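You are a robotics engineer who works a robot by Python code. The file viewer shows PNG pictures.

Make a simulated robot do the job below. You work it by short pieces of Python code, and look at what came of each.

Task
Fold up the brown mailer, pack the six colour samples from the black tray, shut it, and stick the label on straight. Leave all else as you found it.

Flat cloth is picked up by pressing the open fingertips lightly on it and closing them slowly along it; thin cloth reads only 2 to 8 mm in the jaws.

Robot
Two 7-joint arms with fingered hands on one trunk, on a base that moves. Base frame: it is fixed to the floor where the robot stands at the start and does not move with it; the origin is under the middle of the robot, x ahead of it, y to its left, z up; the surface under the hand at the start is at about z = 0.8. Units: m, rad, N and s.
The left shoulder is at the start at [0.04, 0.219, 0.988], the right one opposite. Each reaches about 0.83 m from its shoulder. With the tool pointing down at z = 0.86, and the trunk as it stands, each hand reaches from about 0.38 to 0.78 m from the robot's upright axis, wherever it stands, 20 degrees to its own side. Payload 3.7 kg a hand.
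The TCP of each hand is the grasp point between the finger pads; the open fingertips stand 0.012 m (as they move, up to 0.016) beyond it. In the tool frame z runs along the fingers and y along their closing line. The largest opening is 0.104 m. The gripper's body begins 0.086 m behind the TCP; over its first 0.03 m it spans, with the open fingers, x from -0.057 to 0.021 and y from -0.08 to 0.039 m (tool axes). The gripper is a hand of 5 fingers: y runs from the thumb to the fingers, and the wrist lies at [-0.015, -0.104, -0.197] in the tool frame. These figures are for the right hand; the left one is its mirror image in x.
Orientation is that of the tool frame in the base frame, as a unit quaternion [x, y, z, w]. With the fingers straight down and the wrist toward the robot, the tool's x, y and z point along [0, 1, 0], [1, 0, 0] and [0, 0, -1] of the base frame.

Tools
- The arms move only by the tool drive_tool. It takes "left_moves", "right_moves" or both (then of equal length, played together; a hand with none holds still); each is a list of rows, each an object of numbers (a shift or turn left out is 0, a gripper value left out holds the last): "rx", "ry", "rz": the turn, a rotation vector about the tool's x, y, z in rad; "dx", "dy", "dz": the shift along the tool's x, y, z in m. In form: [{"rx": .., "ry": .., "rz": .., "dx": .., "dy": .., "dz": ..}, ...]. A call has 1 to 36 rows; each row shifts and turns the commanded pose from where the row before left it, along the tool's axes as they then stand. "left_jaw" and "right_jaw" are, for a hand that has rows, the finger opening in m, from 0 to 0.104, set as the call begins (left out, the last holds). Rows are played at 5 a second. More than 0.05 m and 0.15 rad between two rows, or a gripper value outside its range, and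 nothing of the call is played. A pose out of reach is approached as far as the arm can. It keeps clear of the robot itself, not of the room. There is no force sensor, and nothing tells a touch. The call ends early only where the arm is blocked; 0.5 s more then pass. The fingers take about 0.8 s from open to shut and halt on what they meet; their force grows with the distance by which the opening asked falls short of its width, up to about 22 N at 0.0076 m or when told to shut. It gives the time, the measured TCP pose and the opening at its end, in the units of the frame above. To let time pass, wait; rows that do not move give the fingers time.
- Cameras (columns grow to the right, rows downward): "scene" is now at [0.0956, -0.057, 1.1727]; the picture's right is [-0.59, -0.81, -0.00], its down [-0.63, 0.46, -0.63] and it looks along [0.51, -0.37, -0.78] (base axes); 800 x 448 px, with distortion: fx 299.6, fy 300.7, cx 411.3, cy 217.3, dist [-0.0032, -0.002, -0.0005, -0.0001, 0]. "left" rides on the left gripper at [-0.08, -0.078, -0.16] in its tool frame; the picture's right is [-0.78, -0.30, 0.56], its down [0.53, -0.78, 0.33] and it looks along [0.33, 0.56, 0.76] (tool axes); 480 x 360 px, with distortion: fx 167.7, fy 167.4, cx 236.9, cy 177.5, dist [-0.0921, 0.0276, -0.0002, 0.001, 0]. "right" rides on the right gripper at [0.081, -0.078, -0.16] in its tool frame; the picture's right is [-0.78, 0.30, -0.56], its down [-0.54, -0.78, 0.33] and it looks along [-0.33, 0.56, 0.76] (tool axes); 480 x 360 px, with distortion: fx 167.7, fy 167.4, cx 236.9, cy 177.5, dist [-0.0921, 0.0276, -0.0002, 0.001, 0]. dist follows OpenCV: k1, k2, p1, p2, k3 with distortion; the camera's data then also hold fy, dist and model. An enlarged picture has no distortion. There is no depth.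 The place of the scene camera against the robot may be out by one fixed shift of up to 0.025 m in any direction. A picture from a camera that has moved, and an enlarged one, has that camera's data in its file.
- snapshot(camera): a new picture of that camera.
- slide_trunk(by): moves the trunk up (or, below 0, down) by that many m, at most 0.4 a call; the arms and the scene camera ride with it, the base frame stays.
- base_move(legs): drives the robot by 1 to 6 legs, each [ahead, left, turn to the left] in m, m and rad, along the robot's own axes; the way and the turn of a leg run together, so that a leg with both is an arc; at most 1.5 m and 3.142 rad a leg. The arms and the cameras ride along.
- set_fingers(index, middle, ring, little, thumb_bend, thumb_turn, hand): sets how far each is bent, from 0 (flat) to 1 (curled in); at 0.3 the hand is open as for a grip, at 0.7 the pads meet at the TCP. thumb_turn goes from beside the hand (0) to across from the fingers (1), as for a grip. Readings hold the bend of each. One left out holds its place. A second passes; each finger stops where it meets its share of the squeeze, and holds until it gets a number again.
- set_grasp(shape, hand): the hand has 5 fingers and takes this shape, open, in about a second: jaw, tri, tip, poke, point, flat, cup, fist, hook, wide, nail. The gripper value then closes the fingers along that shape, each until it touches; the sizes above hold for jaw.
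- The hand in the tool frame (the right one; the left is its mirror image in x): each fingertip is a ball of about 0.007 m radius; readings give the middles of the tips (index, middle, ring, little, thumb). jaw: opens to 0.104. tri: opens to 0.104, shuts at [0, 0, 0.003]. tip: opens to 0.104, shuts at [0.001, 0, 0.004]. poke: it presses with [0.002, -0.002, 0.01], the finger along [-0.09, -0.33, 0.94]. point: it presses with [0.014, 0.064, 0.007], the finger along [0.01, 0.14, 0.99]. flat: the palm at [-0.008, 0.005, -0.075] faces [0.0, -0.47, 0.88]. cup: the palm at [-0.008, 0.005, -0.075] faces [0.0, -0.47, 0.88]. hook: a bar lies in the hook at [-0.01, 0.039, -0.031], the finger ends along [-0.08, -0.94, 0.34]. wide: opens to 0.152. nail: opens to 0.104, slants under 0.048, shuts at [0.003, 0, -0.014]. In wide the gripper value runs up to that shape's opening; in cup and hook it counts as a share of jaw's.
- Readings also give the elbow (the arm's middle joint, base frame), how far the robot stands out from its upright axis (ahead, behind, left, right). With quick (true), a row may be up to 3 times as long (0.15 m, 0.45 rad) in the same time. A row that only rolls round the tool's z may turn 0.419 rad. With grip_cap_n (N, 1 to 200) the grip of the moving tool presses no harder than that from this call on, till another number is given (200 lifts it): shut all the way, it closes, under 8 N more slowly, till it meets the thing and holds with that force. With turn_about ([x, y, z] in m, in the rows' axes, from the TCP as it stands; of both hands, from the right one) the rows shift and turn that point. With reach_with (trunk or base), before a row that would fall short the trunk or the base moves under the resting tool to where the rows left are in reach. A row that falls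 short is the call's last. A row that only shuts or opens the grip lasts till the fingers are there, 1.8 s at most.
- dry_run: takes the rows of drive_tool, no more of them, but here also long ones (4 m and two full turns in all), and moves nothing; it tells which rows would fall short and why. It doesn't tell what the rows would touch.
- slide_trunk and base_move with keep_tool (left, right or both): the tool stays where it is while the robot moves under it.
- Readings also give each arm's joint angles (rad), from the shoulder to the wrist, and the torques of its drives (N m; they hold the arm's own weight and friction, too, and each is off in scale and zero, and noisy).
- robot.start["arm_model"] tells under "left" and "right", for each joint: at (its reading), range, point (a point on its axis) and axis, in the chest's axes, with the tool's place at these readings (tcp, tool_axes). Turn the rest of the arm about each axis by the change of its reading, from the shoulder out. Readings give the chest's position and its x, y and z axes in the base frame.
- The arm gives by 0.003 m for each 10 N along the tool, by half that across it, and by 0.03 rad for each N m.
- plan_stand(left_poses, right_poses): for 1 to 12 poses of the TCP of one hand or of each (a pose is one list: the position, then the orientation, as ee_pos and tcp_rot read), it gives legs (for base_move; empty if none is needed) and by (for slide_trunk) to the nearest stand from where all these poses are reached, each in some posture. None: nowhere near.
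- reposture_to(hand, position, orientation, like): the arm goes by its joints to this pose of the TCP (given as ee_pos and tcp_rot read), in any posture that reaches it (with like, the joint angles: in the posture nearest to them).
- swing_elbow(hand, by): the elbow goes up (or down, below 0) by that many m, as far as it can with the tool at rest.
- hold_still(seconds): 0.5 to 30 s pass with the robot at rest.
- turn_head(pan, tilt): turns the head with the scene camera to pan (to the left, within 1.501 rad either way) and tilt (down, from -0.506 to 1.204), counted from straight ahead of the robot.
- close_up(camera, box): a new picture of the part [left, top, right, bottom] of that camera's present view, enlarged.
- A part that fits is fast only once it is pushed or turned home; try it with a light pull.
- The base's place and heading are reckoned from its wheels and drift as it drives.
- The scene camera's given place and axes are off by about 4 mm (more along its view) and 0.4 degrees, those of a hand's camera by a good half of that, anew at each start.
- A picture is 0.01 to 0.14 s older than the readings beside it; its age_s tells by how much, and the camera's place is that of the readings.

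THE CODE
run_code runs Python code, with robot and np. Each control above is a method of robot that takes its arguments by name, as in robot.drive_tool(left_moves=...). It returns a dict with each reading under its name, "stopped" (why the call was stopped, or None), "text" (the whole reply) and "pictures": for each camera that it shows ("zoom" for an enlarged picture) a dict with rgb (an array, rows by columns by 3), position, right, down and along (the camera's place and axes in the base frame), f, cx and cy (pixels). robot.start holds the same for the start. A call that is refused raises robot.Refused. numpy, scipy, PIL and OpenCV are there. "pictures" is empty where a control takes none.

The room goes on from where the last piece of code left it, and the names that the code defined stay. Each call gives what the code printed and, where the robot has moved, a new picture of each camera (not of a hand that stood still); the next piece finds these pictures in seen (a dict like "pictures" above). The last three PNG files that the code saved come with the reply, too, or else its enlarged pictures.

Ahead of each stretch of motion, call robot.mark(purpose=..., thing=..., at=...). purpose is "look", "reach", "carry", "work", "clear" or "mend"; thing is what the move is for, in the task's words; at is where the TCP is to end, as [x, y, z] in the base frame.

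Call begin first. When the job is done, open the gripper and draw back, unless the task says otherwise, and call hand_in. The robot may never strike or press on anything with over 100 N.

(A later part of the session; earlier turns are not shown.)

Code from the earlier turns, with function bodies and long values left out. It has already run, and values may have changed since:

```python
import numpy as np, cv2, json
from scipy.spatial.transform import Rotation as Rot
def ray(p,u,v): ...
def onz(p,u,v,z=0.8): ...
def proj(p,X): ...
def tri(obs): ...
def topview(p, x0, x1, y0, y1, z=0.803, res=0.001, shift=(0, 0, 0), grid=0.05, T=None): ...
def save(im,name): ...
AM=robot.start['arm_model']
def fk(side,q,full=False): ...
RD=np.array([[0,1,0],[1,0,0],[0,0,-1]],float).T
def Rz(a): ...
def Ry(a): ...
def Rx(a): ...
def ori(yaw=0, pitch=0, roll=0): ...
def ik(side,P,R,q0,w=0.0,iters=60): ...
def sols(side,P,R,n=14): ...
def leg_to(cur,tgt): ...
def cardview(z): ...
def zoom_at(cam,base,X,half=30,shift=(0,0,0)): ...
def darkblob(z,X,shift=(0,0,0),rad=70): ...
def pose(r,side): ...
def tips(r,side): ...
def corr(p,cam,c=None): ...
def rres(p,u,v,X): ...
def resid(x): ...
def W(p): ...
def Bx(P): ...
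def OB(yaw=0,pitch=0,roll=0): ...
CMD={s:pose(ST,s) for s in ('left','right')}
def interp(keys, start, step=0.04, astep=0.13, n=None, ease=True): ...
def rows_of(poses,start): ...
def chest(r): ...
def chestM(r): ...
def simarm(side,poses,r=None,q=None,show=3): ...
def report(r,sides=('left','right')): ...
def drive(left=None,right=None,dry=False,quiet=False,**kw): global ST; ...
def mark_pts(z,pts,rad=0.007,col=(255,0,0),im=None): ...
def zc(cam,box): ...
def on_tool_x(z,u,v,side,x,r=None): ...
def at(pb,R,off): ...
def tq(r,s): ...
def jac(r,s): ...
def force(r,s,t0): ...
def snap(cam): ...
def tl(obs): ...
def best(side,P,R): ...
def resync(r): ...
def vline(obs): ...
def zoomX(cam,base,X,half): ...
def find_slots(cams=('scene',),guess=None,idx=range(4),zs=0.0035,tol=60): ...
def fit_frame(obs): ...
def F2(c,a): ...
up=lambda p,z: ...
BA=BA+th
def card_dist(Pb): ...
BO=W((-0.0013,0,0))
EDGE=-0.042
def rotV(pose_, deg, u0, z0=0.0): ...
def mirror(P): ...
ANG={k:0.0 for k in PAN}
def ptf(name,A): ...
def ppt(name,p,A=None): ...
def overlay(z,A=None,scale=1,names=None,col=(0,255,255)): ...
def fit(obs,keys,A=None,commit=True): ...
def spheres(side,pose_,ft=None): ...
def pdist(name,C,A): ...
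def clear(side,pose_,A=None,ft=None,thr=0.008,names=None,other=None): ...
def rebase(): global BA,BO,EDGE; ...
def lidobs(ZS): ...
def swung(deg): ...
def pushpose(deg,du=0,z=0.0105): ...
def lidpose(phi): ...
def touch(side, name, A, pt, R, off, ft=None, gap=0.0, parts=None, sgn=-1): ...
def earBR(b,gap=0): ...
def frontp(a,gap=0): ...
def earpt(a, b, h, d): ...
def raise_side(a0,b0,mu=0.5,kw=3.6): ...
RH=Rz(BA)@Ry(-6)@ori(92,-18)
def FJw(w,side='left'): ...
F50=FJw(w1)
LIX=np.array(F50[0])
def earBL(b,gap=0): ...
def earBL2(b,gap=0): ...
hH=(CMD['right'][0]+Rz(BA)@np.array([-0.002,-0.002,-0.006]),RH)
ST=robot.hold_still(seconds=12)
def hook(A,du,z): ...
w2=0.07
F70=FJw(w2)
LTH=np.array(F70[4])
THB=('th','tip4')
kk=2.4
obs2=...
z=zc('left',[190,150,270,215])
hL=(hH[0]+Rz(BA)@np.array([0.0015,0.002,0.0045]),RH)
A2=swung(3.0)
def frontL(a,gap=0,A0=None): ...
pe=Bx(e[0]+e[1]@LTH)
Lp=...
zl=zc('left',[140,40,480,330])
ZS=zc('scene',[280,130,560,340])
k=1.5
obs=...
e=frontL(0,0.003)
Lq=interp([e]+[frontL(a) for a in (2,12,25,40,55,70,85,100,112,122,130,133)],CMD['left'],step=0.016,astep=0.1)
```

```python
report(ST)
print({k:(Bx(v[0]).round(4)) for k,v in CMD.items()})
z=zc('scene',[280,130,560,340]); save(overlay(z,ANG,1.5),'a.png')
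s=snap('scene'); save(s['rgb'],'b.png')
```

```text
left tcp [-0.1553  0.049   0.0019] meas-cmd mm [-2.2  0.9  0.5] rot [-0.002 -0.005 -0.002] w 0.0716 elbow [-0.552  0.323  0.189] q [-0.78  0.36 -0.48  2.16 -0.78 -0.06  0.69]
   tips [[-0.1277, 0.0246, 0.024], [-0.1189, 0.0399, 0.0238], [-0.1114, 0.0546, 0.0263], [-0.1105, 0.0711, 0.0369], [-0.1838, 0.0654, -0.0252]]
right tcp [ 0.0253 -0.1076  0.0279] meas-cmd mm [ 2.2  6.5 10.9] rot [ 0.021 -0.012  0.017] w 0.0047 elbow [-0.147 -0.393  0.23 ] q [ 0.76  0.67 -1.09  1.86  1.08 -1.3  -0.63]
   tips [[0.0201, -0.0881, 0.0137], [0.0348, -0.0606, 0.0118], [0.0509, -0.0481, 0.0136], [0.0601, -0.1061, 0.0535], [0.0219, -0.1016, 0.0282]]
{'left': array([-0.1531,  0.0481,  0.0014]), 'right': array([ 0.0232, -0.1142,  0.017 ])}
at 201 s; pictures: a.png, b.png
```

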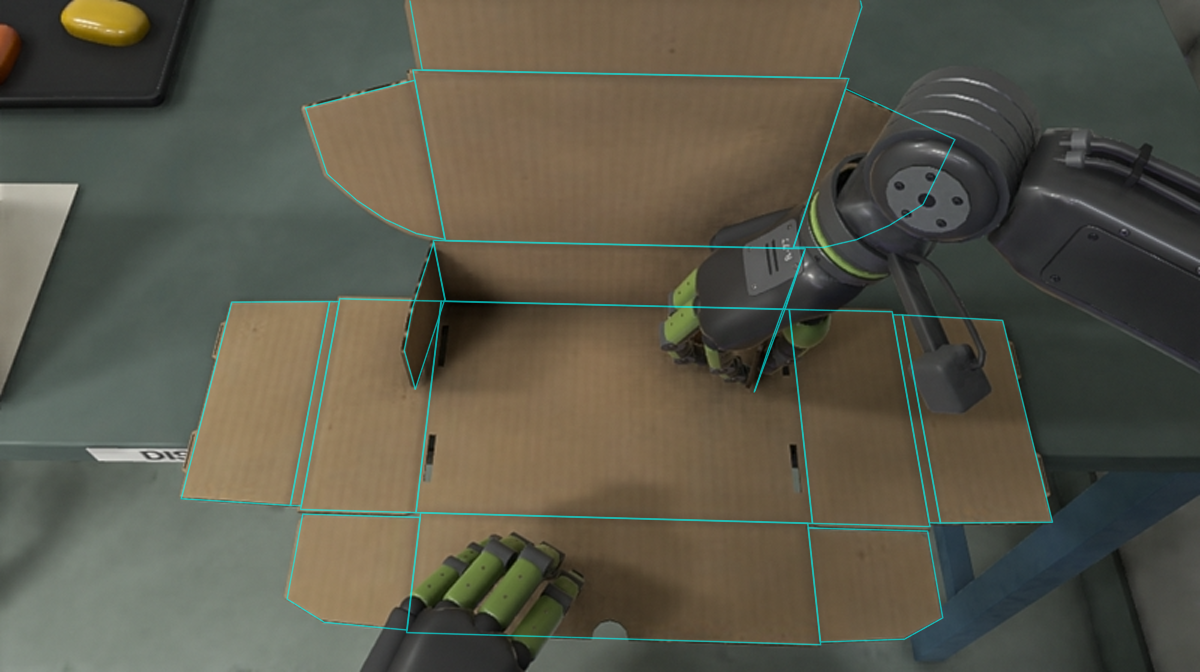

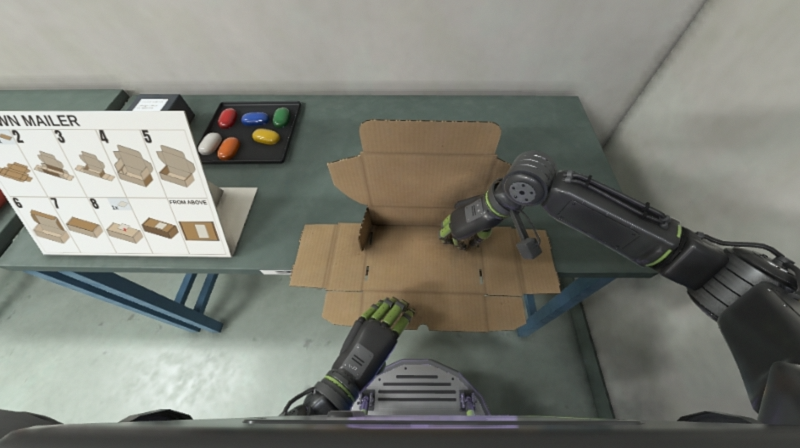

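```python
def ypr(R):
    M=Rz(-BA)@R@RD.T
    a=Rot.from_matrix(M).as_euler('ZXY',degrees=True); return np.round([a[0],-a[2],a[1]],1)
for p in Lq: print(Bx(p[0]+p[1]@np.array(LTH)).round(4), ypr(p[1]))
print('RH',ypr(RH),Bx(hH[0]),Bx(hL[0]))
simarm('left',Lq,show=2)
print(LTH,LIX,F70,F50)
```

```text
[-0.1738  0.0645 -0.0255] [-31.4  36.    0. ]
[-0.158   0.0624 -0.025 ] [-31.7  36.   -0. ]
[-0.1422  0.0604 -0.0245] [-31.9  36.    0. ]
[-0.14   0.06  -0.011] [-33.1  34.7   0. ]
[-0.1389  0.06    0.006 ] [-35.1  32.3   0. ]
[-0.1336  0.06    0.0223] [-37.2  29.7   0. ]
[-0.1243  0.06    0.0369] [-39.8  26.2   0. ]
[-0.1113  0.06    0.0482] [-41.9  21.4   0. ]
[-0.0967  0.06    0.0555] [-42.8  16.6   0. ]
[-0.0815  0.06    0.0583] [-43.5  11.5   0. ]
[-0.0668  0.06    0.0574] [-44.1   6.3   0. ]
[-0.0535  0.06    0.0525] [-44.6   1.2   0. ]
[-0.0475  0.06    0.0492] [-44.9  -1.3   0. ]
RH [ 92.8 -18.2  -6. ] [ 0.0232 -0.1142  0.017 ] [ 0.0246 -0.1121  0.0215]
left 0 err 0.0000 marg 0.35 elbow [-0.537  0.331  0.179] card 0.387 [-0.72  0.39 -0.52  2.16 -0.76 -0.12  0.7 ]
left 2 err 0.0000 marg 0.37 elbow [-0.496  0.347  0.159] card 0.373 [-0.57  0.44 -0.59  2.14 -0.69 -0.22  0.72]
left 4 err 0.0000 marg 0.24 elbow [-0.445  0.391  0.16 ] card 0.375 [-0.4   0.6  -0.75  2.27 -0.51 -0.46  0.68]
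left 6 err 0.0000 marg 0.14 elbow [-0.37   0.417  0.161] card 0.364 [-0.11  0.7  -0.9   2.38 -0.19 -0.73  0.58]
left 8 err 0.0000 marg 0.15 elbow [-0.292  0.409  0.161] card 0.321 [ 0.2   0.67 -0.96  2.37  0.16 -1.01  0.49]
left 10 err 0.0000 marg 0.27 elbow [-0.233  0.384  0.165] card 0.282 [ 0.41  0.57 -0.98  2.24  0.4  -1.22  0.42]
left 12 err 0.0000 marg 0.41 elbow [-0.202  0.364  0.17 ] card 0.262 [ 0.52  0.5  -1.    2.1   0.52 -1.31  0.37]
[ 0.     -0.043   0.0023] [-0.006   0.032   0.0038] [[-0.006, 0.042, 0.0038], [0.011, 0.042, 0.004], [0.028, 0.042, 0.0], [0.042, 0.043000000000000003, -0.013], [0, -0.043000000000000003, 0.0023]] [[-0.006, 0.032, 0.0038], [0.011, 0.032, 0.004], [0.028, 0.032, 0.0], [0.042, 0.033, -0.013], [0, -0.033, 0.0023]]
at 201 s; pictures: none, as the robot has not moved
```

```python
robot.mark(purpose='work',thing='front wall of the brown mailer: fold it up',at=Lq[-1][0].tolist())
r=drive(Lq,None)
z=zc('scene',[280,130,560,340]); save(overlay(z,dict(ANG,F=133),1.5),'a.png')
```

```text
t 203.6
left tcp [-0.0193  0.0289  0.0504] meas-cmd mm [-2.3 -0.7 -0.1] rot [ 0.005 -0.003 -0.001] w 0.0681 elbow [-0.2    0.363  0.171] q [ 0.51  0.51 -1.    2.12  0.51 -1.32  0.37]
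   tips [[0.006, -0.0055, 0.0457], [0.0182, 0.0073, 0.0459], [0.0302, 0.0185, 0.0487], [0.0406, 0.0286, 0.0619], [-0.048, 0.056, 0.049]]
at 204 s; pictures: scene, left, a.png
```

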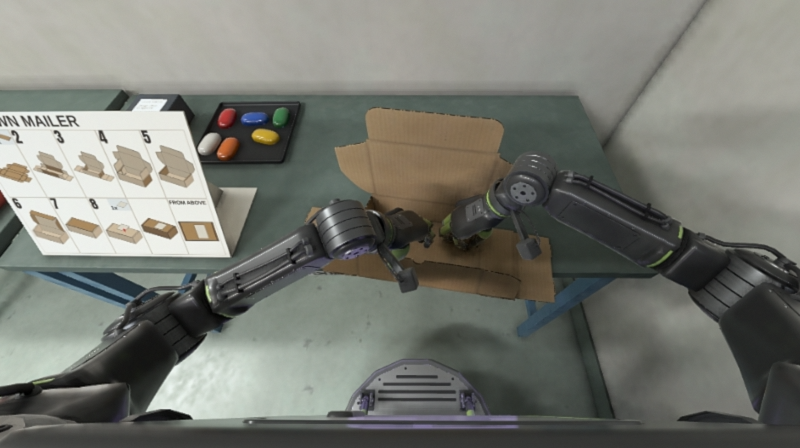

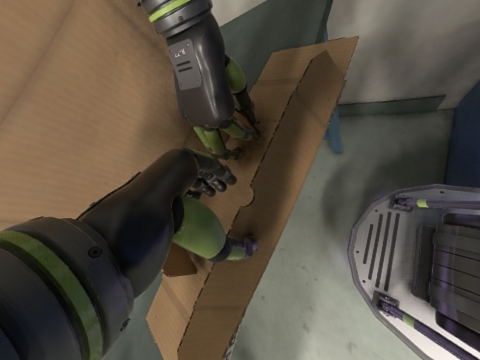

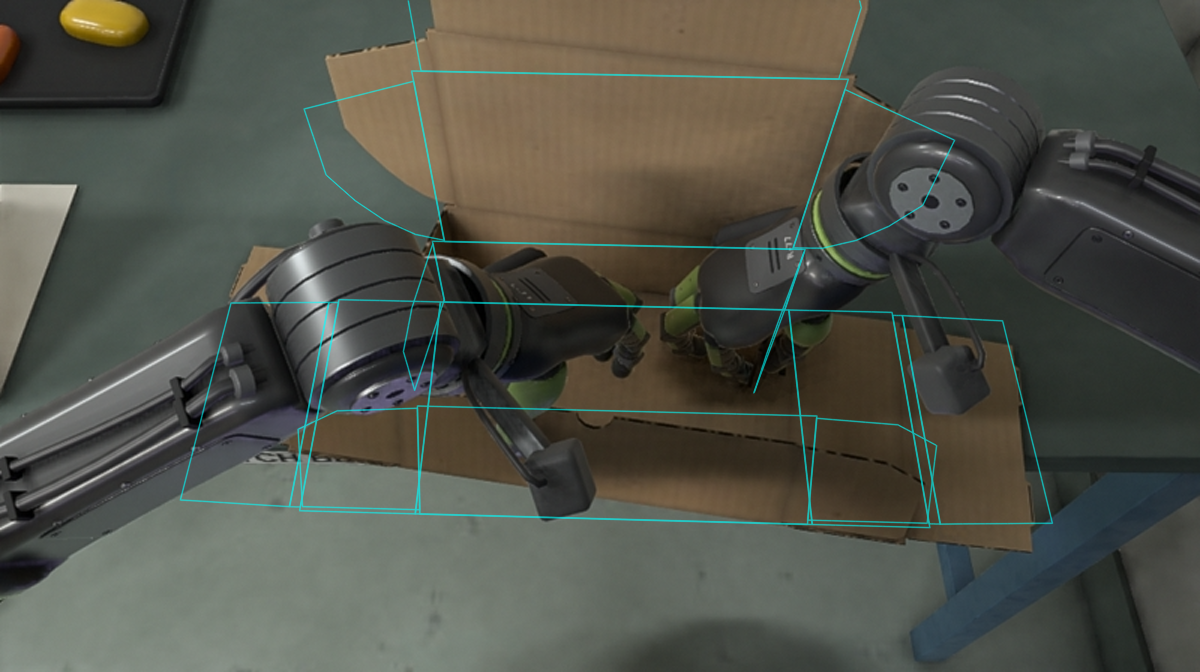

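```python
s=1/1.5
z1=z
obs=[(z1,1031*s,550*s,'IR',(-0.074,-0.278)),(z1,254*s,247*s,'IL',(0.074,0.278)),(z1,326*s,56*s,'DL',(0.277,0.179)),(z1,428*s,30*s,'lid',(0.3065,0.115)),(z1,905*s,543*s,'FR',(-0.082,-0.198)),(z1,597*s,415*s,'F',(-0.1525,0)),(z1,1008*s,343*s,'IR',(0.074,-0.278))]
A=fit(obs,['x','y','yaw','F','B','lid'],dict(ANG,F=120),commit=False)
save(overlay(z1,A,1.5),'a.png')
l=snap('left'); zl=zc('left',[120,20,400,230]); save(overlay(zl,A,1.5),'b.png')
rr=snap('right'); save(overlay(rr,A,2),'c.png')
report(r)
```

```text
{'x': 0.0148, 'y': 0.0055, 'yaw': -7.1, 'F': 109.3, 'B': 83.2, 'lid': 7.0} res mm [1.1 1.4 1.1 0.7 3.5 0.6 2. ]
left tcp [-0.0193  0.0289  0.0504] meas-cmd mm [-2.3 -0.7 -0.1] rot [ 0.005 -0.003 -0.001] w 0.0681 elbow [-0.2    0.363  0.171] q [ 0.51  0.51 -1.    2.12  0.51 -1.32  0.37]
   tips [[0.006, -0.0055, 0.0457], [0.0182, 0.0073, 0.0459], [0.0302, 0.0185, 0.0487], [0.0406, 0.0286, 0.0619], [-0.048, 0.056, 0.049]]
right tcp [ 0.0285 -0.1089  0.0265] meas-cmd mm [5.4 5.3 9.5] rot [ 0.031 -0.016 -0.002] w 0.0051 elbow [-0.145 -0.394  0.232] q [ 0.76  0.67 -1.09  1.86  1.07 -1.29 -0.62]
   tips [[0.0224, -0.0899, 0.0124], [0.0421, -0.0589, 0.0108], [0.0563, -0.0509, 0.0119], [0.0613, -0.1092, 0.0548], [0.0241, -0.1035, 0.0263]]
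at 204 s; pictures: a.png, b.png, c.png
```

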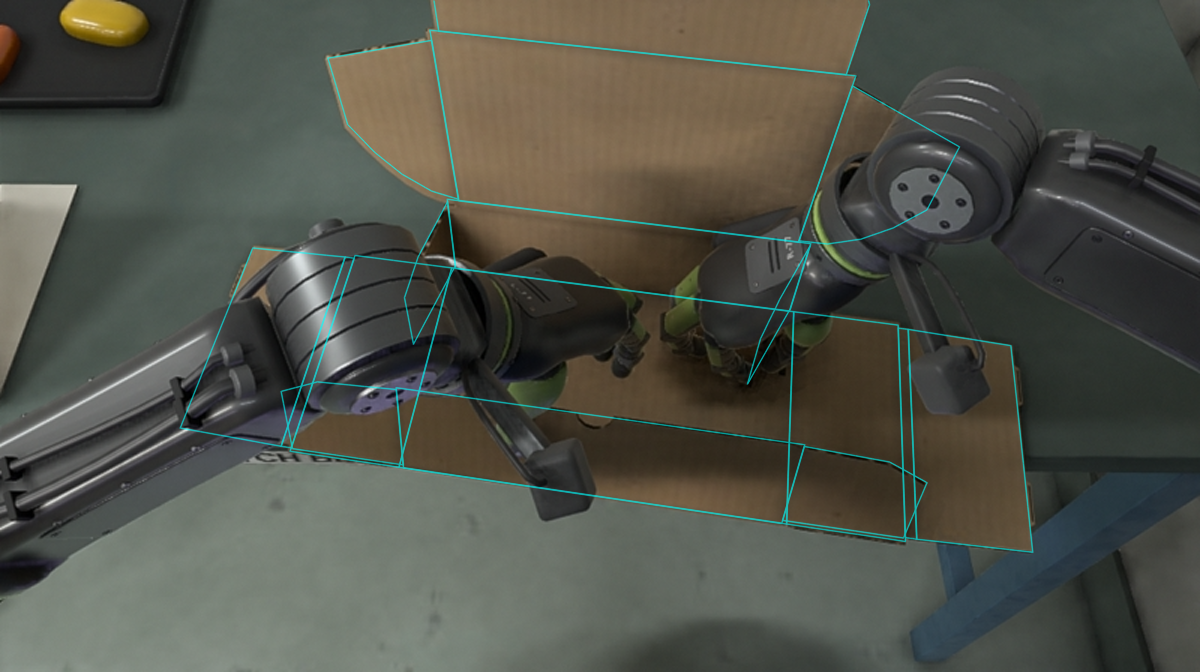

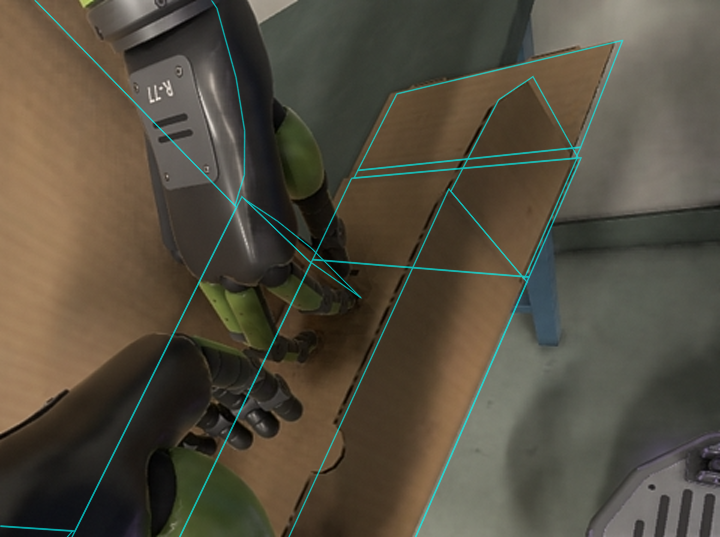

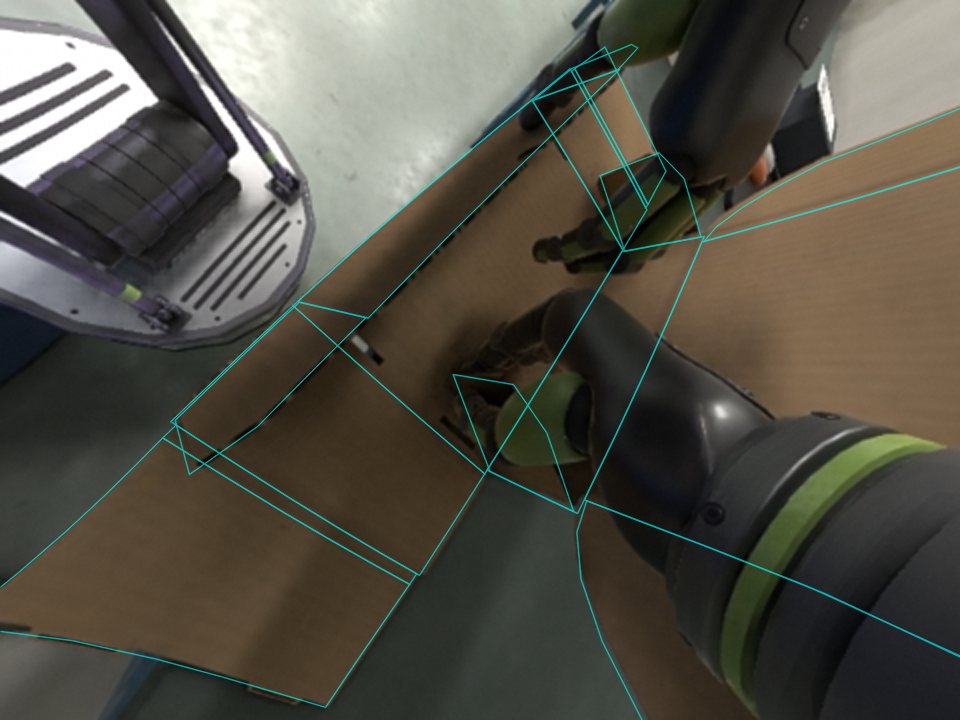

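```python
ANG.update(A)
print(AM['left']['range'])
F104=FJw(0.104); LI104=np.array(F104[0]); LT104=np.array(F104[4]); LM104=np.array(F104[1])
for yaw in (0,-15,-30,-45,-60):
    for pit in (-10,-18,-25):
        tgt=at((0.005,0.05,0.010),OB(yaw,pit),LM104)
        ps=interp([tgt],CMD['left'])
        c,Ac=chestM(ST); q=np.array(ST['left_joint angles'])
        for p,R in ps: q,e,m,pts=ik('left',Ac.T@(p-c),Ac.T@R,q)
        pw=Bx(pts@Ac.T+c)
        print(yaw,pit,'err %.4f marg %.2f'%(e,m),pw[3].round(3),q.round(2),clear('left',tgt,dict(ANG,x=0,y=0,yaw=0,F=100),F104,other=spheres('right',pose(ST,'right'))))
```

```text
[[-1.15192, 2.96706], [-0.40143, 2.56563], [-2.56563, 2.56563], [0.03491, 2.51327], [-2.86234, 2.86234], [-2.00713, 2.00713], [-3.00197, 3.00197]]
0 -10 err 0.0001 marg 0.21 [-0.24   0.298  0.125] [ 0.33  0.28 -0.99  2.12  0.04 -1.79  1.  ] {'base': ('tip1', 0), 'table': ('tip1', 3)}
0 -18 err 0.0001 marg 0.13 [-0.214  0.291  0.134] [ 0.41  0.26 -0.95  2.05  0.23 -1.88  1.  ] {'base': ('tip1', 0), 'table': ('tip1', 3)}
0 -25 err 0.0001 marg 0.07 [-0.195  0.285  0.143] [ 0.48  0.23 -0.91  1.98  0.38 -1.94  1.  ] {'base': ('tip1', 0), 'table': ('tip1', 3)}
-15 -10 err 0.0001 marg 0.35 [-0.234  0.337  0.14 ] [ 0.36  0.41 -0.99  2.16  0.21 -1.65  0.82] {'base': ('tip1', 0), 'table': ('tip1', 3)}
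-15 -18 err 0.0001 marg 0.24 [-0.207  0.324  0.148] [ 0.46  0.36 -0.97  2.08  0.37 -1.77  0.81] {'base': ('tip1', 0), 'table': ('tip1', 3)}
-15 -25 err 0.0002 marg 0.16 [-0.185  0.311  0.156] [ 0.53  0.32 -0.95  2.    0.5  -1.85  0.8 ] {'base': ('tip1', 0), 'table': ('tip1', 3)}
-30 -10 err 0.0001 marg 0.35 [-0.227  0.371  0.16 ] [ 0.42  0.52 -0.99  2.17  0.39 -1.5   0.6 ] {'base': ('tip1', 0), 'table': ('tip1', 3)}
-30 -18 err 0.0002 marg 0.36 [-0.198  0.351  0.165] [ 0.51  0.45 -0.99  2.09  0.52 -1.65  0.59] {'base': ('tip1', 0), 'table': ('tip1', 3)}
-30 -25 err 0.0000 marg 0.24 [-0.176  0.333  0.171] [ 0.59  0.39 -0.99  2.    0.62 -1.76  0.59] {'base': ('tip1', 0), 'table': ('tip1', 3)}
-45 -10 err 0.0000 marg 0.38 [-0.217  0.396  0.181] [ 0.48  0.61 -1.    2.13  0.6  -1.36  0.34] {'base': ('tip1', 0), 'F': ('th', 2), 'FL': ('tip4', 3), 'table': ('tip1', 3)}
-45 -18 err 0.0000 marg 0.45 [-0.188  0.373  0.183] [ 0.58  0.53 -1.02  2.06  0.68 -1.54  0.35] {'base': ('tip1', 0), 'F': ('th', 2), 'FL': ('tip4', 2), 'table': ('tip1', 3)}
-45 -25 err 0.0000 marg 0.33 [-0.166  0.35   0.187] [ 0.65  0.45 -1.03  1.98  0.74 -1.68  0.35] {'base': ('tip1', 0), 'F': ('tip4', 1), 'FL': ('tip4', 2), 'table': ('tip1', 3)}
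-60 -10 err 0.0000 marg 0.45 [-0.204  0.411  0.202] [ 0.57  0.67 -1.03  2.06  0.82 -1.26  0.04] {'base': ('tip1', 0), 'F': ('th', 3), 'FL': ('th', -7), 'table': ('tip1', 3)}
-60 -18 err 0.0000 marg 0.51 [-0.177  0.386  0.201] [ 0.65  0.58 -1.05  2.01  0.84 -1.46  0.07] {'base': ('tip1', 0), 'F': ('th', 4), 'FL': ('th', -4), 'table': ('tip1', 3)}
-60 -25 err 0.0000 marg 0.40 [-0.155  0.362  0.203] [ 0.72  0.49 -1.08  1.94  0.86 -1.61  0.1 ] {'base': ('tip1', 0), 'F': ('th', 7), 'FL': ('tip4', 1), 'table': ('tip1', 3)}
at 204 s; pictures: none, as the robot has not moved
```

```python
K=[at((-0.020,0.050,0.024),OB(-28,-9),LM104),at((-0.040,0.066,0.0112),OB(-16,-13),LM104),at((-0.056,0.070,0.0100),OB(-12,-14),LM104)]
Lq=interp(K,CMD['left'],step=0.03,astep=0.13)
Lq+=interp([at((-0.0775,0.072,0.0095),OB(-10,-14),LM104)],Lq[-1],n=4)
oth=spheres('right',pose(ST,'right'))
for p in Lq:
    print(Bx(p[0]+p[1]@LM104).round(4),'ix',Bx(p[0]+p[1]@LI104).round(4),'th',Bx(p[0]+p[1]@LT104).round(3),ypr(p[1]),clear('left',p,dict(ANG,F=55,BL=72),F104,other=oth))
simarm('left',Lq); drive(Lq,None,dry=True)
```

```text
[0.0229 0.0059 0.0411] ix [ 0.0116 -0.0068  0.0414] th [-0.073  0.077  0.049] [-41.7  -2.8  -0.2] {'F': ('tip4', 4), 'hand': ('tip0', 'f1', 26)}
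[0.0032 0.0264 0.033 ] ix [-0.0066  0.0125  0.0333] th [-0.1    0.086  0.047] [-35.3  -5.7  -0.3] {'F': ('th', 1)}
[-0.0173  0.0473  0.025 ] ix [-0.0255  0.0324  0.0252] th [-0.125  0.094  0.045] [-28.8  -8.6  -0.1] {}
[-0.0294  0.0577  0.0177] ix [-0.0358  0.042   0.018 ] th [-0.141  0.092  0.042] [-22.2 -10.9  -0.1] {'base': ('tip1', 8), 'table': ('tip1', 11)}
[-0.0423  0.0666  0.011 ] ix [-0.0467  0.0502  0.0112] th [-0.157  0.087  0.04 ] [-15.4 -13.1  -0. ] {'base': ('tip1', 1), 'F': ('tip0', 7), 'table': ('tip1', 6)}
[-0.056  0.07   0.01 ] ix [-0.0595  0.0534  0.0102] th [-0.171  0.083  0.04 ] [-12. -14.   0.] {'base': ('tip1', 0), 'F': ('tip0', -4), 'table': ('tip2', 14)}
[-0.0596  0.0703  0.0099] ix [-0.063   0.0537  0.0101] th [-0.174  0.083  0.04 ] [-11.7 -14.    0. ] {'base': ('tip1', 0), 'F': ('tip0', -7), 'table': ('tip2', 17)}
[-0.0667  0.071   0.0098] ix [-0.0699  0.0543  0.0099] th [-0.182  0.082  0.04 ] [-11. -14.   0.] {'base': ('tip1', 5), 'F': ('tip2', -8)}
[-0.0739  0.0717  0.0096] ix [-0.0769  0.0549  0.0098] th [-0.189  0.081  0.04 ] [-10.3 -14.    0. ] {'F': ('f0', -9)}
[-0.0775  0.072   0.0095] ix [-0.0804  0.0552  0.0097] th [-0.193  0.081  0.04 ] [-10. -14.   0.] {'F': ('f2', -8)}
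left 0 err 0.0000 marg 0.37 elbow [-0.208  0.366  0.167] card 0.266 [ 0.49  0.51 -1.    2.15  0.47 -1.36  0.43]
left 3 err 0.0000 marg 0.23 elbow [-0.246  0.364  0.148] card 0.288 [ 0.34  0.5  -1.01  2.28  0.27 -1.65  0.76]
left 6 err 0.0000 marg 0.19 elbow [-0.264  0.35   0.135] card 0.301 [ 0.27  0.46 -1.03  2.33  0.16 -1.79  0.92]
left 9 err 0.0000 marg 0.15 elbow [-0.276  0.35   0.132] card 0.309 [ 0.23  0.46 -1.06  2.37  0.11 -1.81  0.96]
every row is in reach
left fingertips at the last pose, as now bent (base frame): [[0.118, -0.175, 0.813], [0.124, -0.159, 0.813], [0.13, -0.143, 0.816], [0.137, -0.131, 0.828], [0.045, -0.146, 0.833]]
at 204 s; pictures: scene
```

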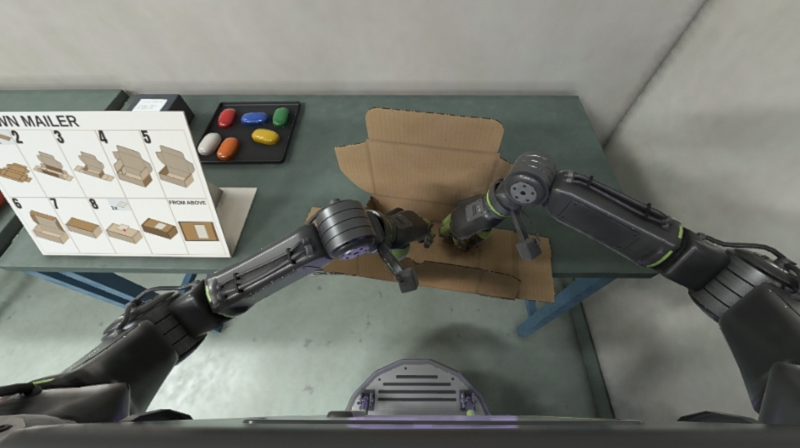

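```python
robot.mark(purpose='mend',thing='brown mailer blank: pull it square again by the front crease',at=Lq[-1][0].tolist())
r=drive(Lq,None,left_jaw=0.104)
z=zc('scene',[280,130,560,340]); z1=z; A0=dict(ANG,x=0,y=0,yaw=0,F=50,B=88,lid=1); save(overlay(z,A0,1.5),'a.png'); report(r,('right',))
```

```text
t 206.1
left tcp [-0.1306  0.071   0.0298] meas-cmd mm [4.2 0.1 2.1] rot [-0.005 -0.026 -0.   ] w 0.0967 elbow [-0.28   0.351  0.129] q [ 0.21  0.46 -1.04  2.38  0.08 -1.8   0.94]
   tips [[-0.074, 0.0551, 0.0152], [-0.0673, 0.0707, 0.0134], [-0.0689, 0.0881, 0.0163], [-0.0638, 0.1032, 0.036], [-0.1877, 0.081, 0.041]]
right tcp [ 0.0271 -0.1073  0.0276] meas-cmd mm [ 3.9  6.9 10.6] rot [ 0.028 -0.013  0.007] w 0.0052 elbow [-0.145 -0.394  0.232] q [ 0.76  0.67 -1.09  1.86  1.07 -1.3  -0.63]
   tips [[0.0218, -0.0851, 0.0129], [0.038, -0.0585, 0.0121], [0.0529, -0.0488, 0.0128], [0.0589, -0.107, 0.0558], [0.0233, -0.1004, 0.0264]]
at 206 s; pictures: scene, left, a.png
```

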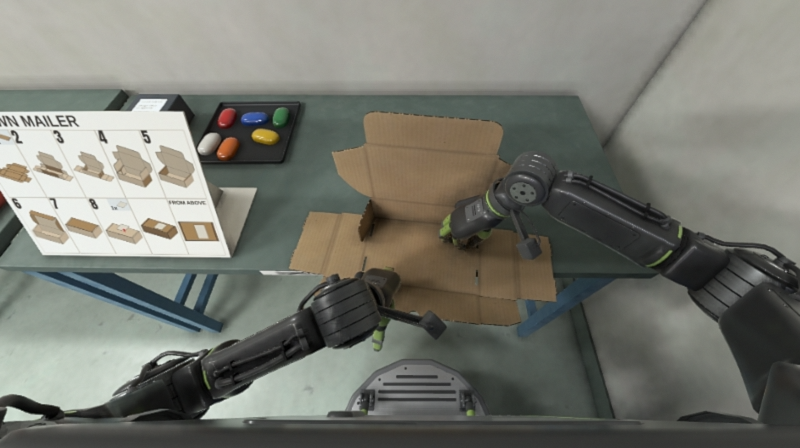

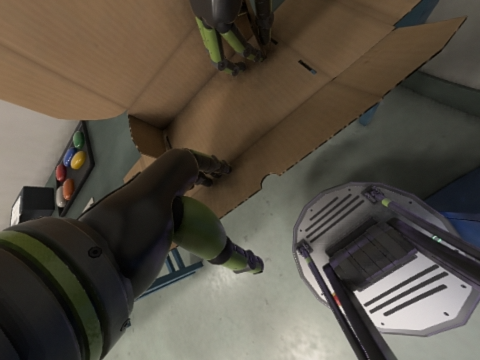

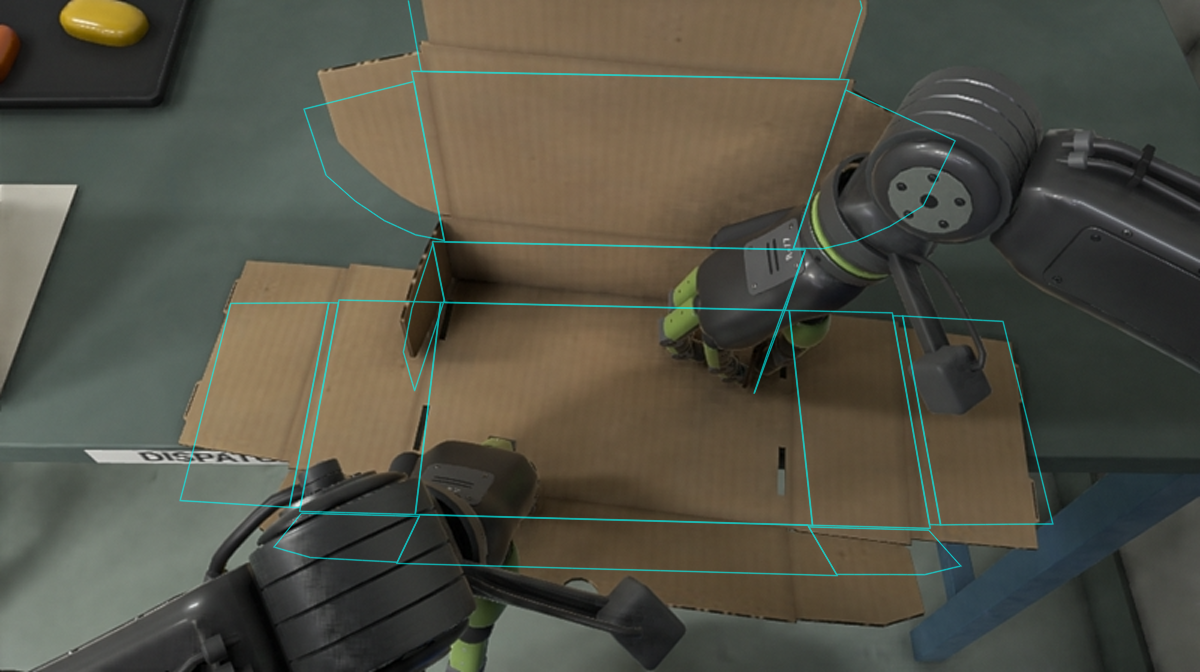

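```python
s=1/1.5
obs=[(z1,1036*s,548*s,'IR',(-0.074,-0.278)),(z1,247*s,261*s,'IL',(0.074,0.278)),(z1,179*s,442*s,'IL',(-0.074,0.278)),(z1,317*s,71*s,'DL',(0.277,0.179)),(z1,421*s,41*s,'lid',(0.3065,0.115)),(z1,924*s,615*s,'FR',(-0.135,-0.198)),(z1,888*s,626*s,'FR',(-0.148,-0.173)),(z1,416*s,355*s,'BL',(0.082,0.198)),(z1,401*s,316*s,'BL',(0.134,0.198)),(z1,441*s,217*s,'B',(0.1525,0.123))]
A=fit(obs,['x','y','yaw','F','B','lid','BL'],dict(ANG,F=30),commit=True)
save(overlay(z1,A,1.5),'a.png')
zl=zc('left',[120,20,400,230]); save(overlay(zl,A,1.5),'b.png')
```

```text
{'x': 0.0109, 'y': 0.0046, 'yaw': -5.6, 'F': 25.2, 'B': 87.7, 'lid': 1.6, 'BL': 80.6} res mm [0.6 1.2 1.1 1.5 1.3 1.1 2.1 2.8 1.5 2.6]
at 208 s; pictures: a.png, b.png
```

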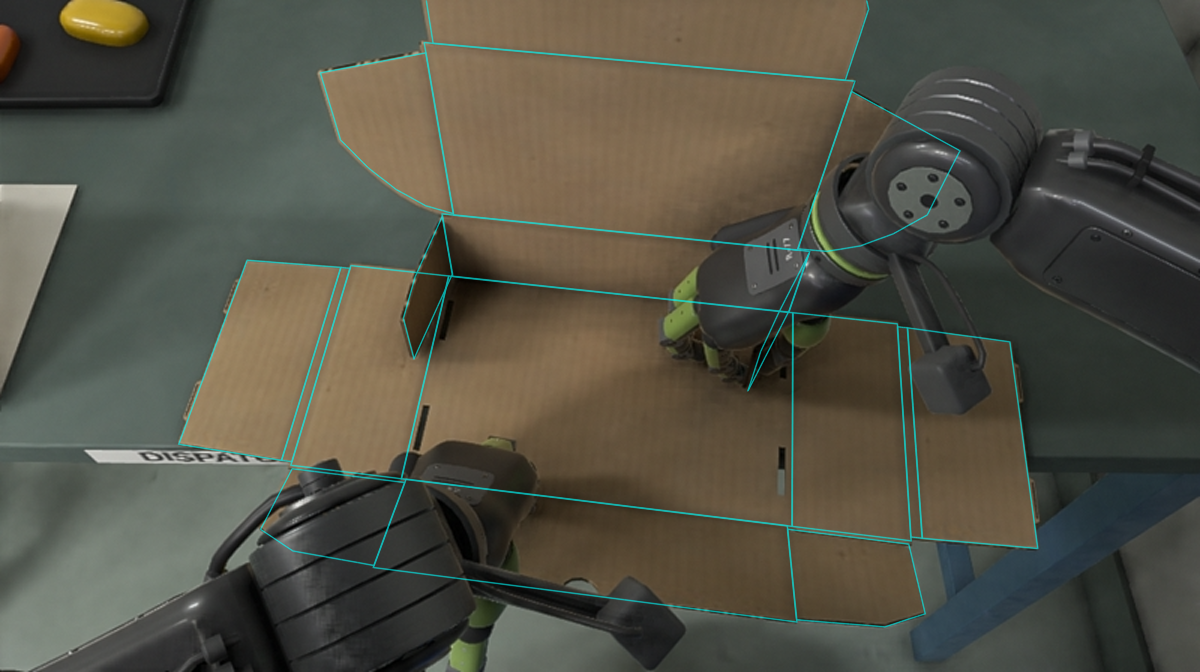

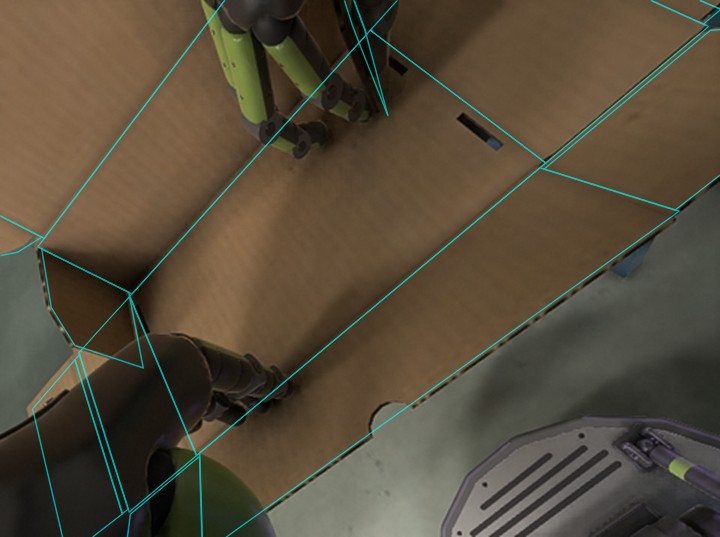

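```python
hLL=(W((0.0252,-0.109,0.0252)),RH)
Rq=interp([hLL],CMD['right'],n=2)
tg=(CMD['left'][0]+Rz(BA)@np.array([-0.016,0.0,0.0005]),OB(-7,-14))
Lq=[CMD['left']]+interp([tg],CMD['left'],n=4)
robot.mark(purpose='mend',thing='brown mailer blank: pull it square again by the front crease',at=tg[0].tolist())
r=drive(Lq,Rq)
z=zc('scene',[280,130,560,340]); z1=z; A0=dict(ANG,x=0,y=0,yaw=0,F=30,B=88,lid=1); save(overlay(z,A0,1.5),'a.png')
```

```text
t 209.5
left tcp [-0.1515  0.0708  0.0275] meas-cmd mm [-0.7 -0.1 -0.7] rot [-0.007 -0.007 -0.001] w 0.0928 elbow [-0.29   0.352  0.131] q [ 0.18  0.46 -1.08  2.41  0.03 -1.84  1.01]
   tips [[-0.0978, 0.0579, 0.0118], [-0.1033, 0.0763, 0.0109], [-0.0911, 0.0911, 0.0128], [-0.0864, 0.1064, 0.0323], [-0.2088, 0.0779, 0.0398]]
right tcp [ 0.0273 -0.1053  0.0283] meas-cmd mm [2.1 3.7 3.1] rot [0.012 0.002 0.008] w 0.0062 elbow [-0.143 -0.39   0.231] q [ 0.78  0.65 -1.09  1.85  1.08 -1.33 -0.61]
   tips [[0.0206, -0.0864, 0.0141], [0.0383, -0.0567, 0.011], [0.0528, -0.0471, 0.0122], [0.0622, -0.1056, 0.0554], [0.0245, -0.1003, 0.0297]]
at 209 s; pictures: scene, left, a.png
```

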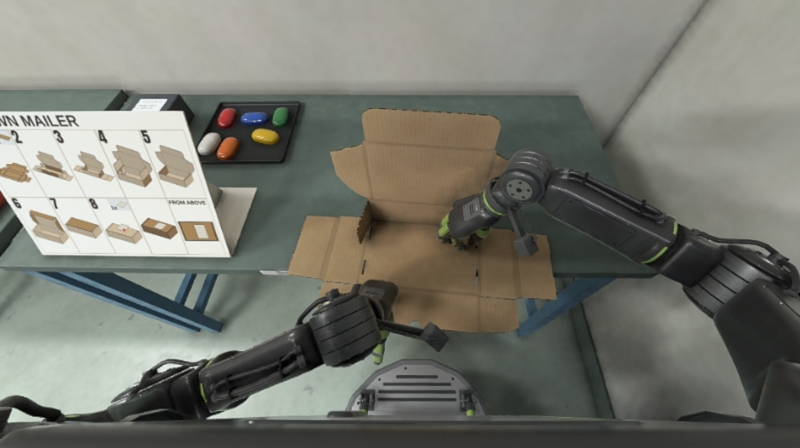

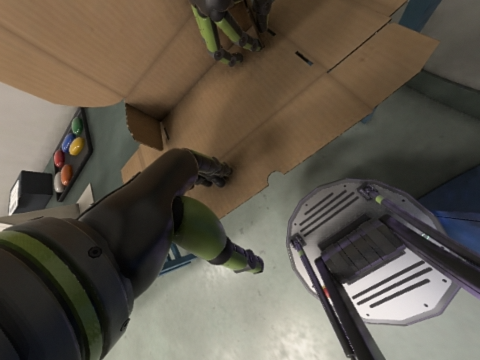

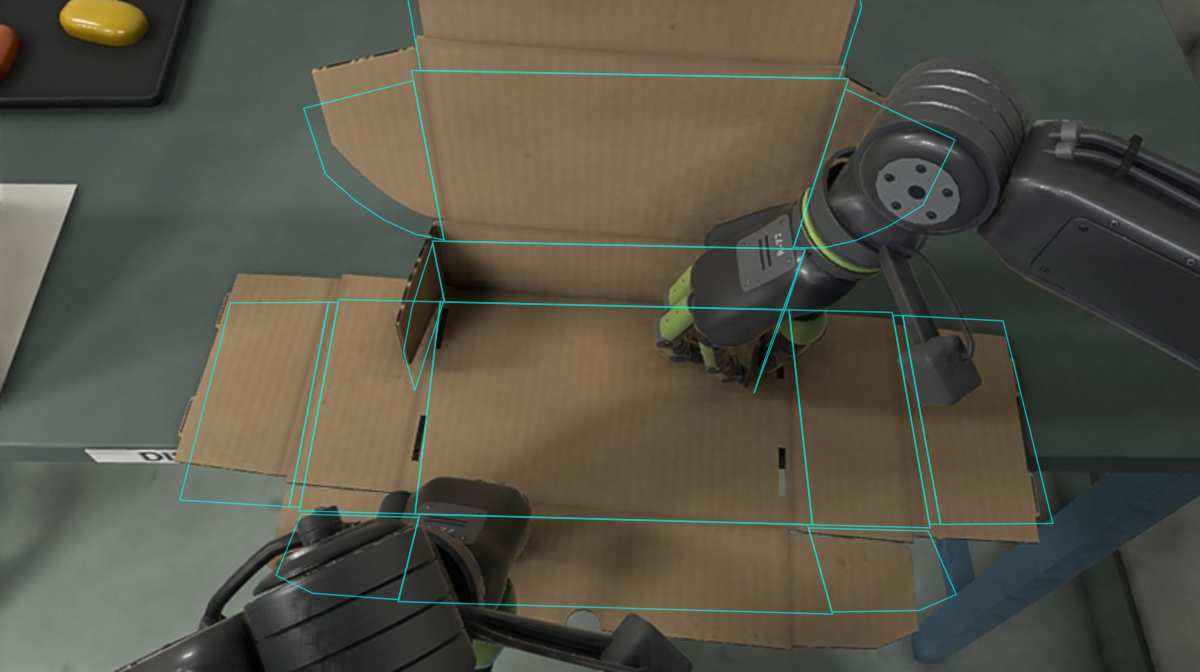

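```python
obs=[(z1,1039*s,542*s,'IR',(-0.074,-0.278)),(z1,237*s,274*s,'IL',(0.074,0.278)),(z1,176*s,461*s,'IL',(-0.074,0.278)),(z1,312*s,70*s,'DL',(0.277,0.179)),(z1,417*s,37*s,'lid',(0.3065,0.115)),(z1,917*s,630*s,'FR',(-0.135,-0.198)),(z1,884*s,648*s,'FR',(-0.148,-0.173)),(z1,411*s,362*s,'BL',(0.082,0.198)),(z1,396*s,323*s,'BL',(0.134,0.198)),(z1,435*s,222*s,'B',(0.1525,0.123))]
A=fit(obs,['x','y','yaw','F','B','lid','BL'],dict(ANG,F=5),commit=True)
F80=FJw(0.08); LT80=np.array(F80[4])
def pinchF(a,A0,r_=0.046,V=0.08,yaw=-5,pit=None):
    A_=dict(A0,F=a); P=ppt('F',(-0.079-r_,V),A_)
    return at(P,OB(yaw,pit if pit is not None else 90-a),(0,0,0.003))
P1=pinchF(38,ANG,yaw=-8,pit=34)
K=[at(Bx(CMD['left'][0])+np.array([0.0,0.003,0.010]),OB(-8,4),(0,0,0)),at(Bx(P1[0])+np.array([-0.018,0,-0.002]),OB(-8,27),(0,0,0)),P1]
Lq=interp(K,CMD['left'],step=0.03,astep=0.14)
for p in Lq:
    print(Bx(p[0]).round(4),'ix',Bx(p[0]+p[1]@np.array(F80[0])).round(4),'th',Bx(p[0]+p[1]@LT80).round(3),ypr(p[1]),clear('left',p,dict(ANG,F=20),F80,names=['F','FL','base']),clear('left',p,dict(ANG,F=40),F80,names=['F','FL']))
simarm('left',Lq); drive(Lq,None,dry=True)
```

```text
{'x': 0.0063, 'y': 0.0054, 'yaw': -3.9, 'F': 2.8, 'B': 85.5, 'lid': 0.5, 'BL': 80.2} res mm [0.1 0.7 1.3 1.5 0.9 1.9 2.6 3.4 1.1 2.1]
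[-0.1508  0.0716  0.0304] ix [-0.1063  0.0599  0.0185] th [-0.198  0.078  0.036] [ -7.2 -10.   -0. ] {'F': ('tip0', -5)} {'F': ('f0', -5)}
[-0.1508  0.0729  0.0348] ix [-0.1052  0.0607  0.0294] th [-0.198  0.079  0.034] [-7.7 -2.  -0. ] {'F': ('tip0', 5)} {'F': ('tip1', -6)}
[-0.1484  0.0756  0.0375] ix [-0.1026  0.0631  0.0386] th [-0.195  0.082  0.03 ] [-8.  6.  0.] {} {'F': ('tip0', -1)}
[-0.1387  0.0824  0.035 ] ix [-0.0935  0.0699  0.0426] th [-0.184  0.089  0.021] [-8. 14.  0.] {} {'F': ('tip0', 7)}
[-0.129   0.0891  0.0324] ix [-0.0853  0.0769  0.0465] th [-0.172  0.095  0.012] [-8. 22.  0.] {} {}
[-0.1152  0.0933  0.0317] ix [-0.0739  0.0815  0.0519] th [-0.155  0.099  0.006] [-8. 30.  0.] {} {}
[-0.1049  0.0933  0.0328] ix [-0.0651  0.0817  0.0559] th [-0.143  0.099  0.004] [-8. 34.  0.] {} {}
left 0 err 0.0000 marg 0.08 elbow [-0.295  0.355  0.13 ] card 0.325 [ 0.16  0.48 -1.13  2.43 -0.06 -1.81  1.02]
left 3 err 0.0000 marg 0.07 elbow [-0.334  0.403  0.153] card 0.363 [ 0.05  0.66 -1.35  2.44 -0.65 -1.49  1.2 ]
left 6 err 0.0000 marg 0.24 elbow [-0.346  0.424  0.168] card 0.342 [ 0.01  0.74 -1.4   2.27 -1.11 -1.28  1.5 ]
left hand would fall short: row 3, 4 (row 3: the arm would meet the robot's body; short by 0.004 m and 0.122 rad; another posture of the arm reaches the last pose; with reach_with the robot looks for a place from which the rows are in reach)
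left fingertips at the last pose, as now bent (base frame): [[0.16, -0.159, 0.861], [0.168, -0.143, 0.862], [0.171, -0.126, 0.864], [0.162, -0.108, 0.879], [0.069, -0.126, 0.798]]
at 212 s; pictures: scene, left
```

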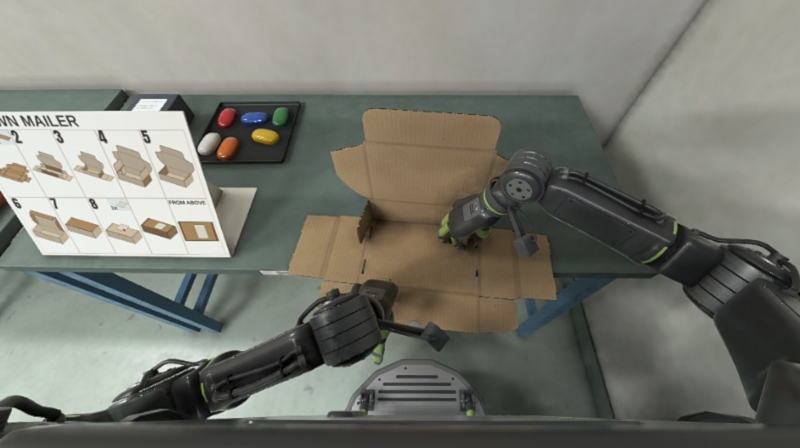

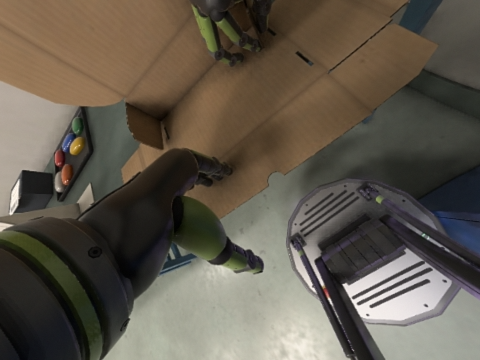

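```python
TO=BO.copy(); TA=BA; TEDGE=EDGE
zl=zc('left',[100,80,200,155]); save(overlay(zl,ANG,2),'a.png')
zs=zc('scene',[280,190,400,290]); im=overlay(zs,ANG,1.5)
for V in np.arange(0.1,0.34,0.02):
    u,v=proj(zs,W((EDGE,V,0)))[0]*1.5; cv2.circle(im,(int(u),int(v)),2,(255,0,0),-1)
save(im,'b.png')
zr=zc('right',[220,20,380,140]); save(overlay(zr,ANG,2),'c.png')
print(zl['rgb'].shape,zs['rgb'].shape,zr['rgb'].shape)
```

```text
(358, 480, 3) (448, 800, 3) (358, 480, 3)
at 215 s; pictures: a.png, b.png, c.png
```

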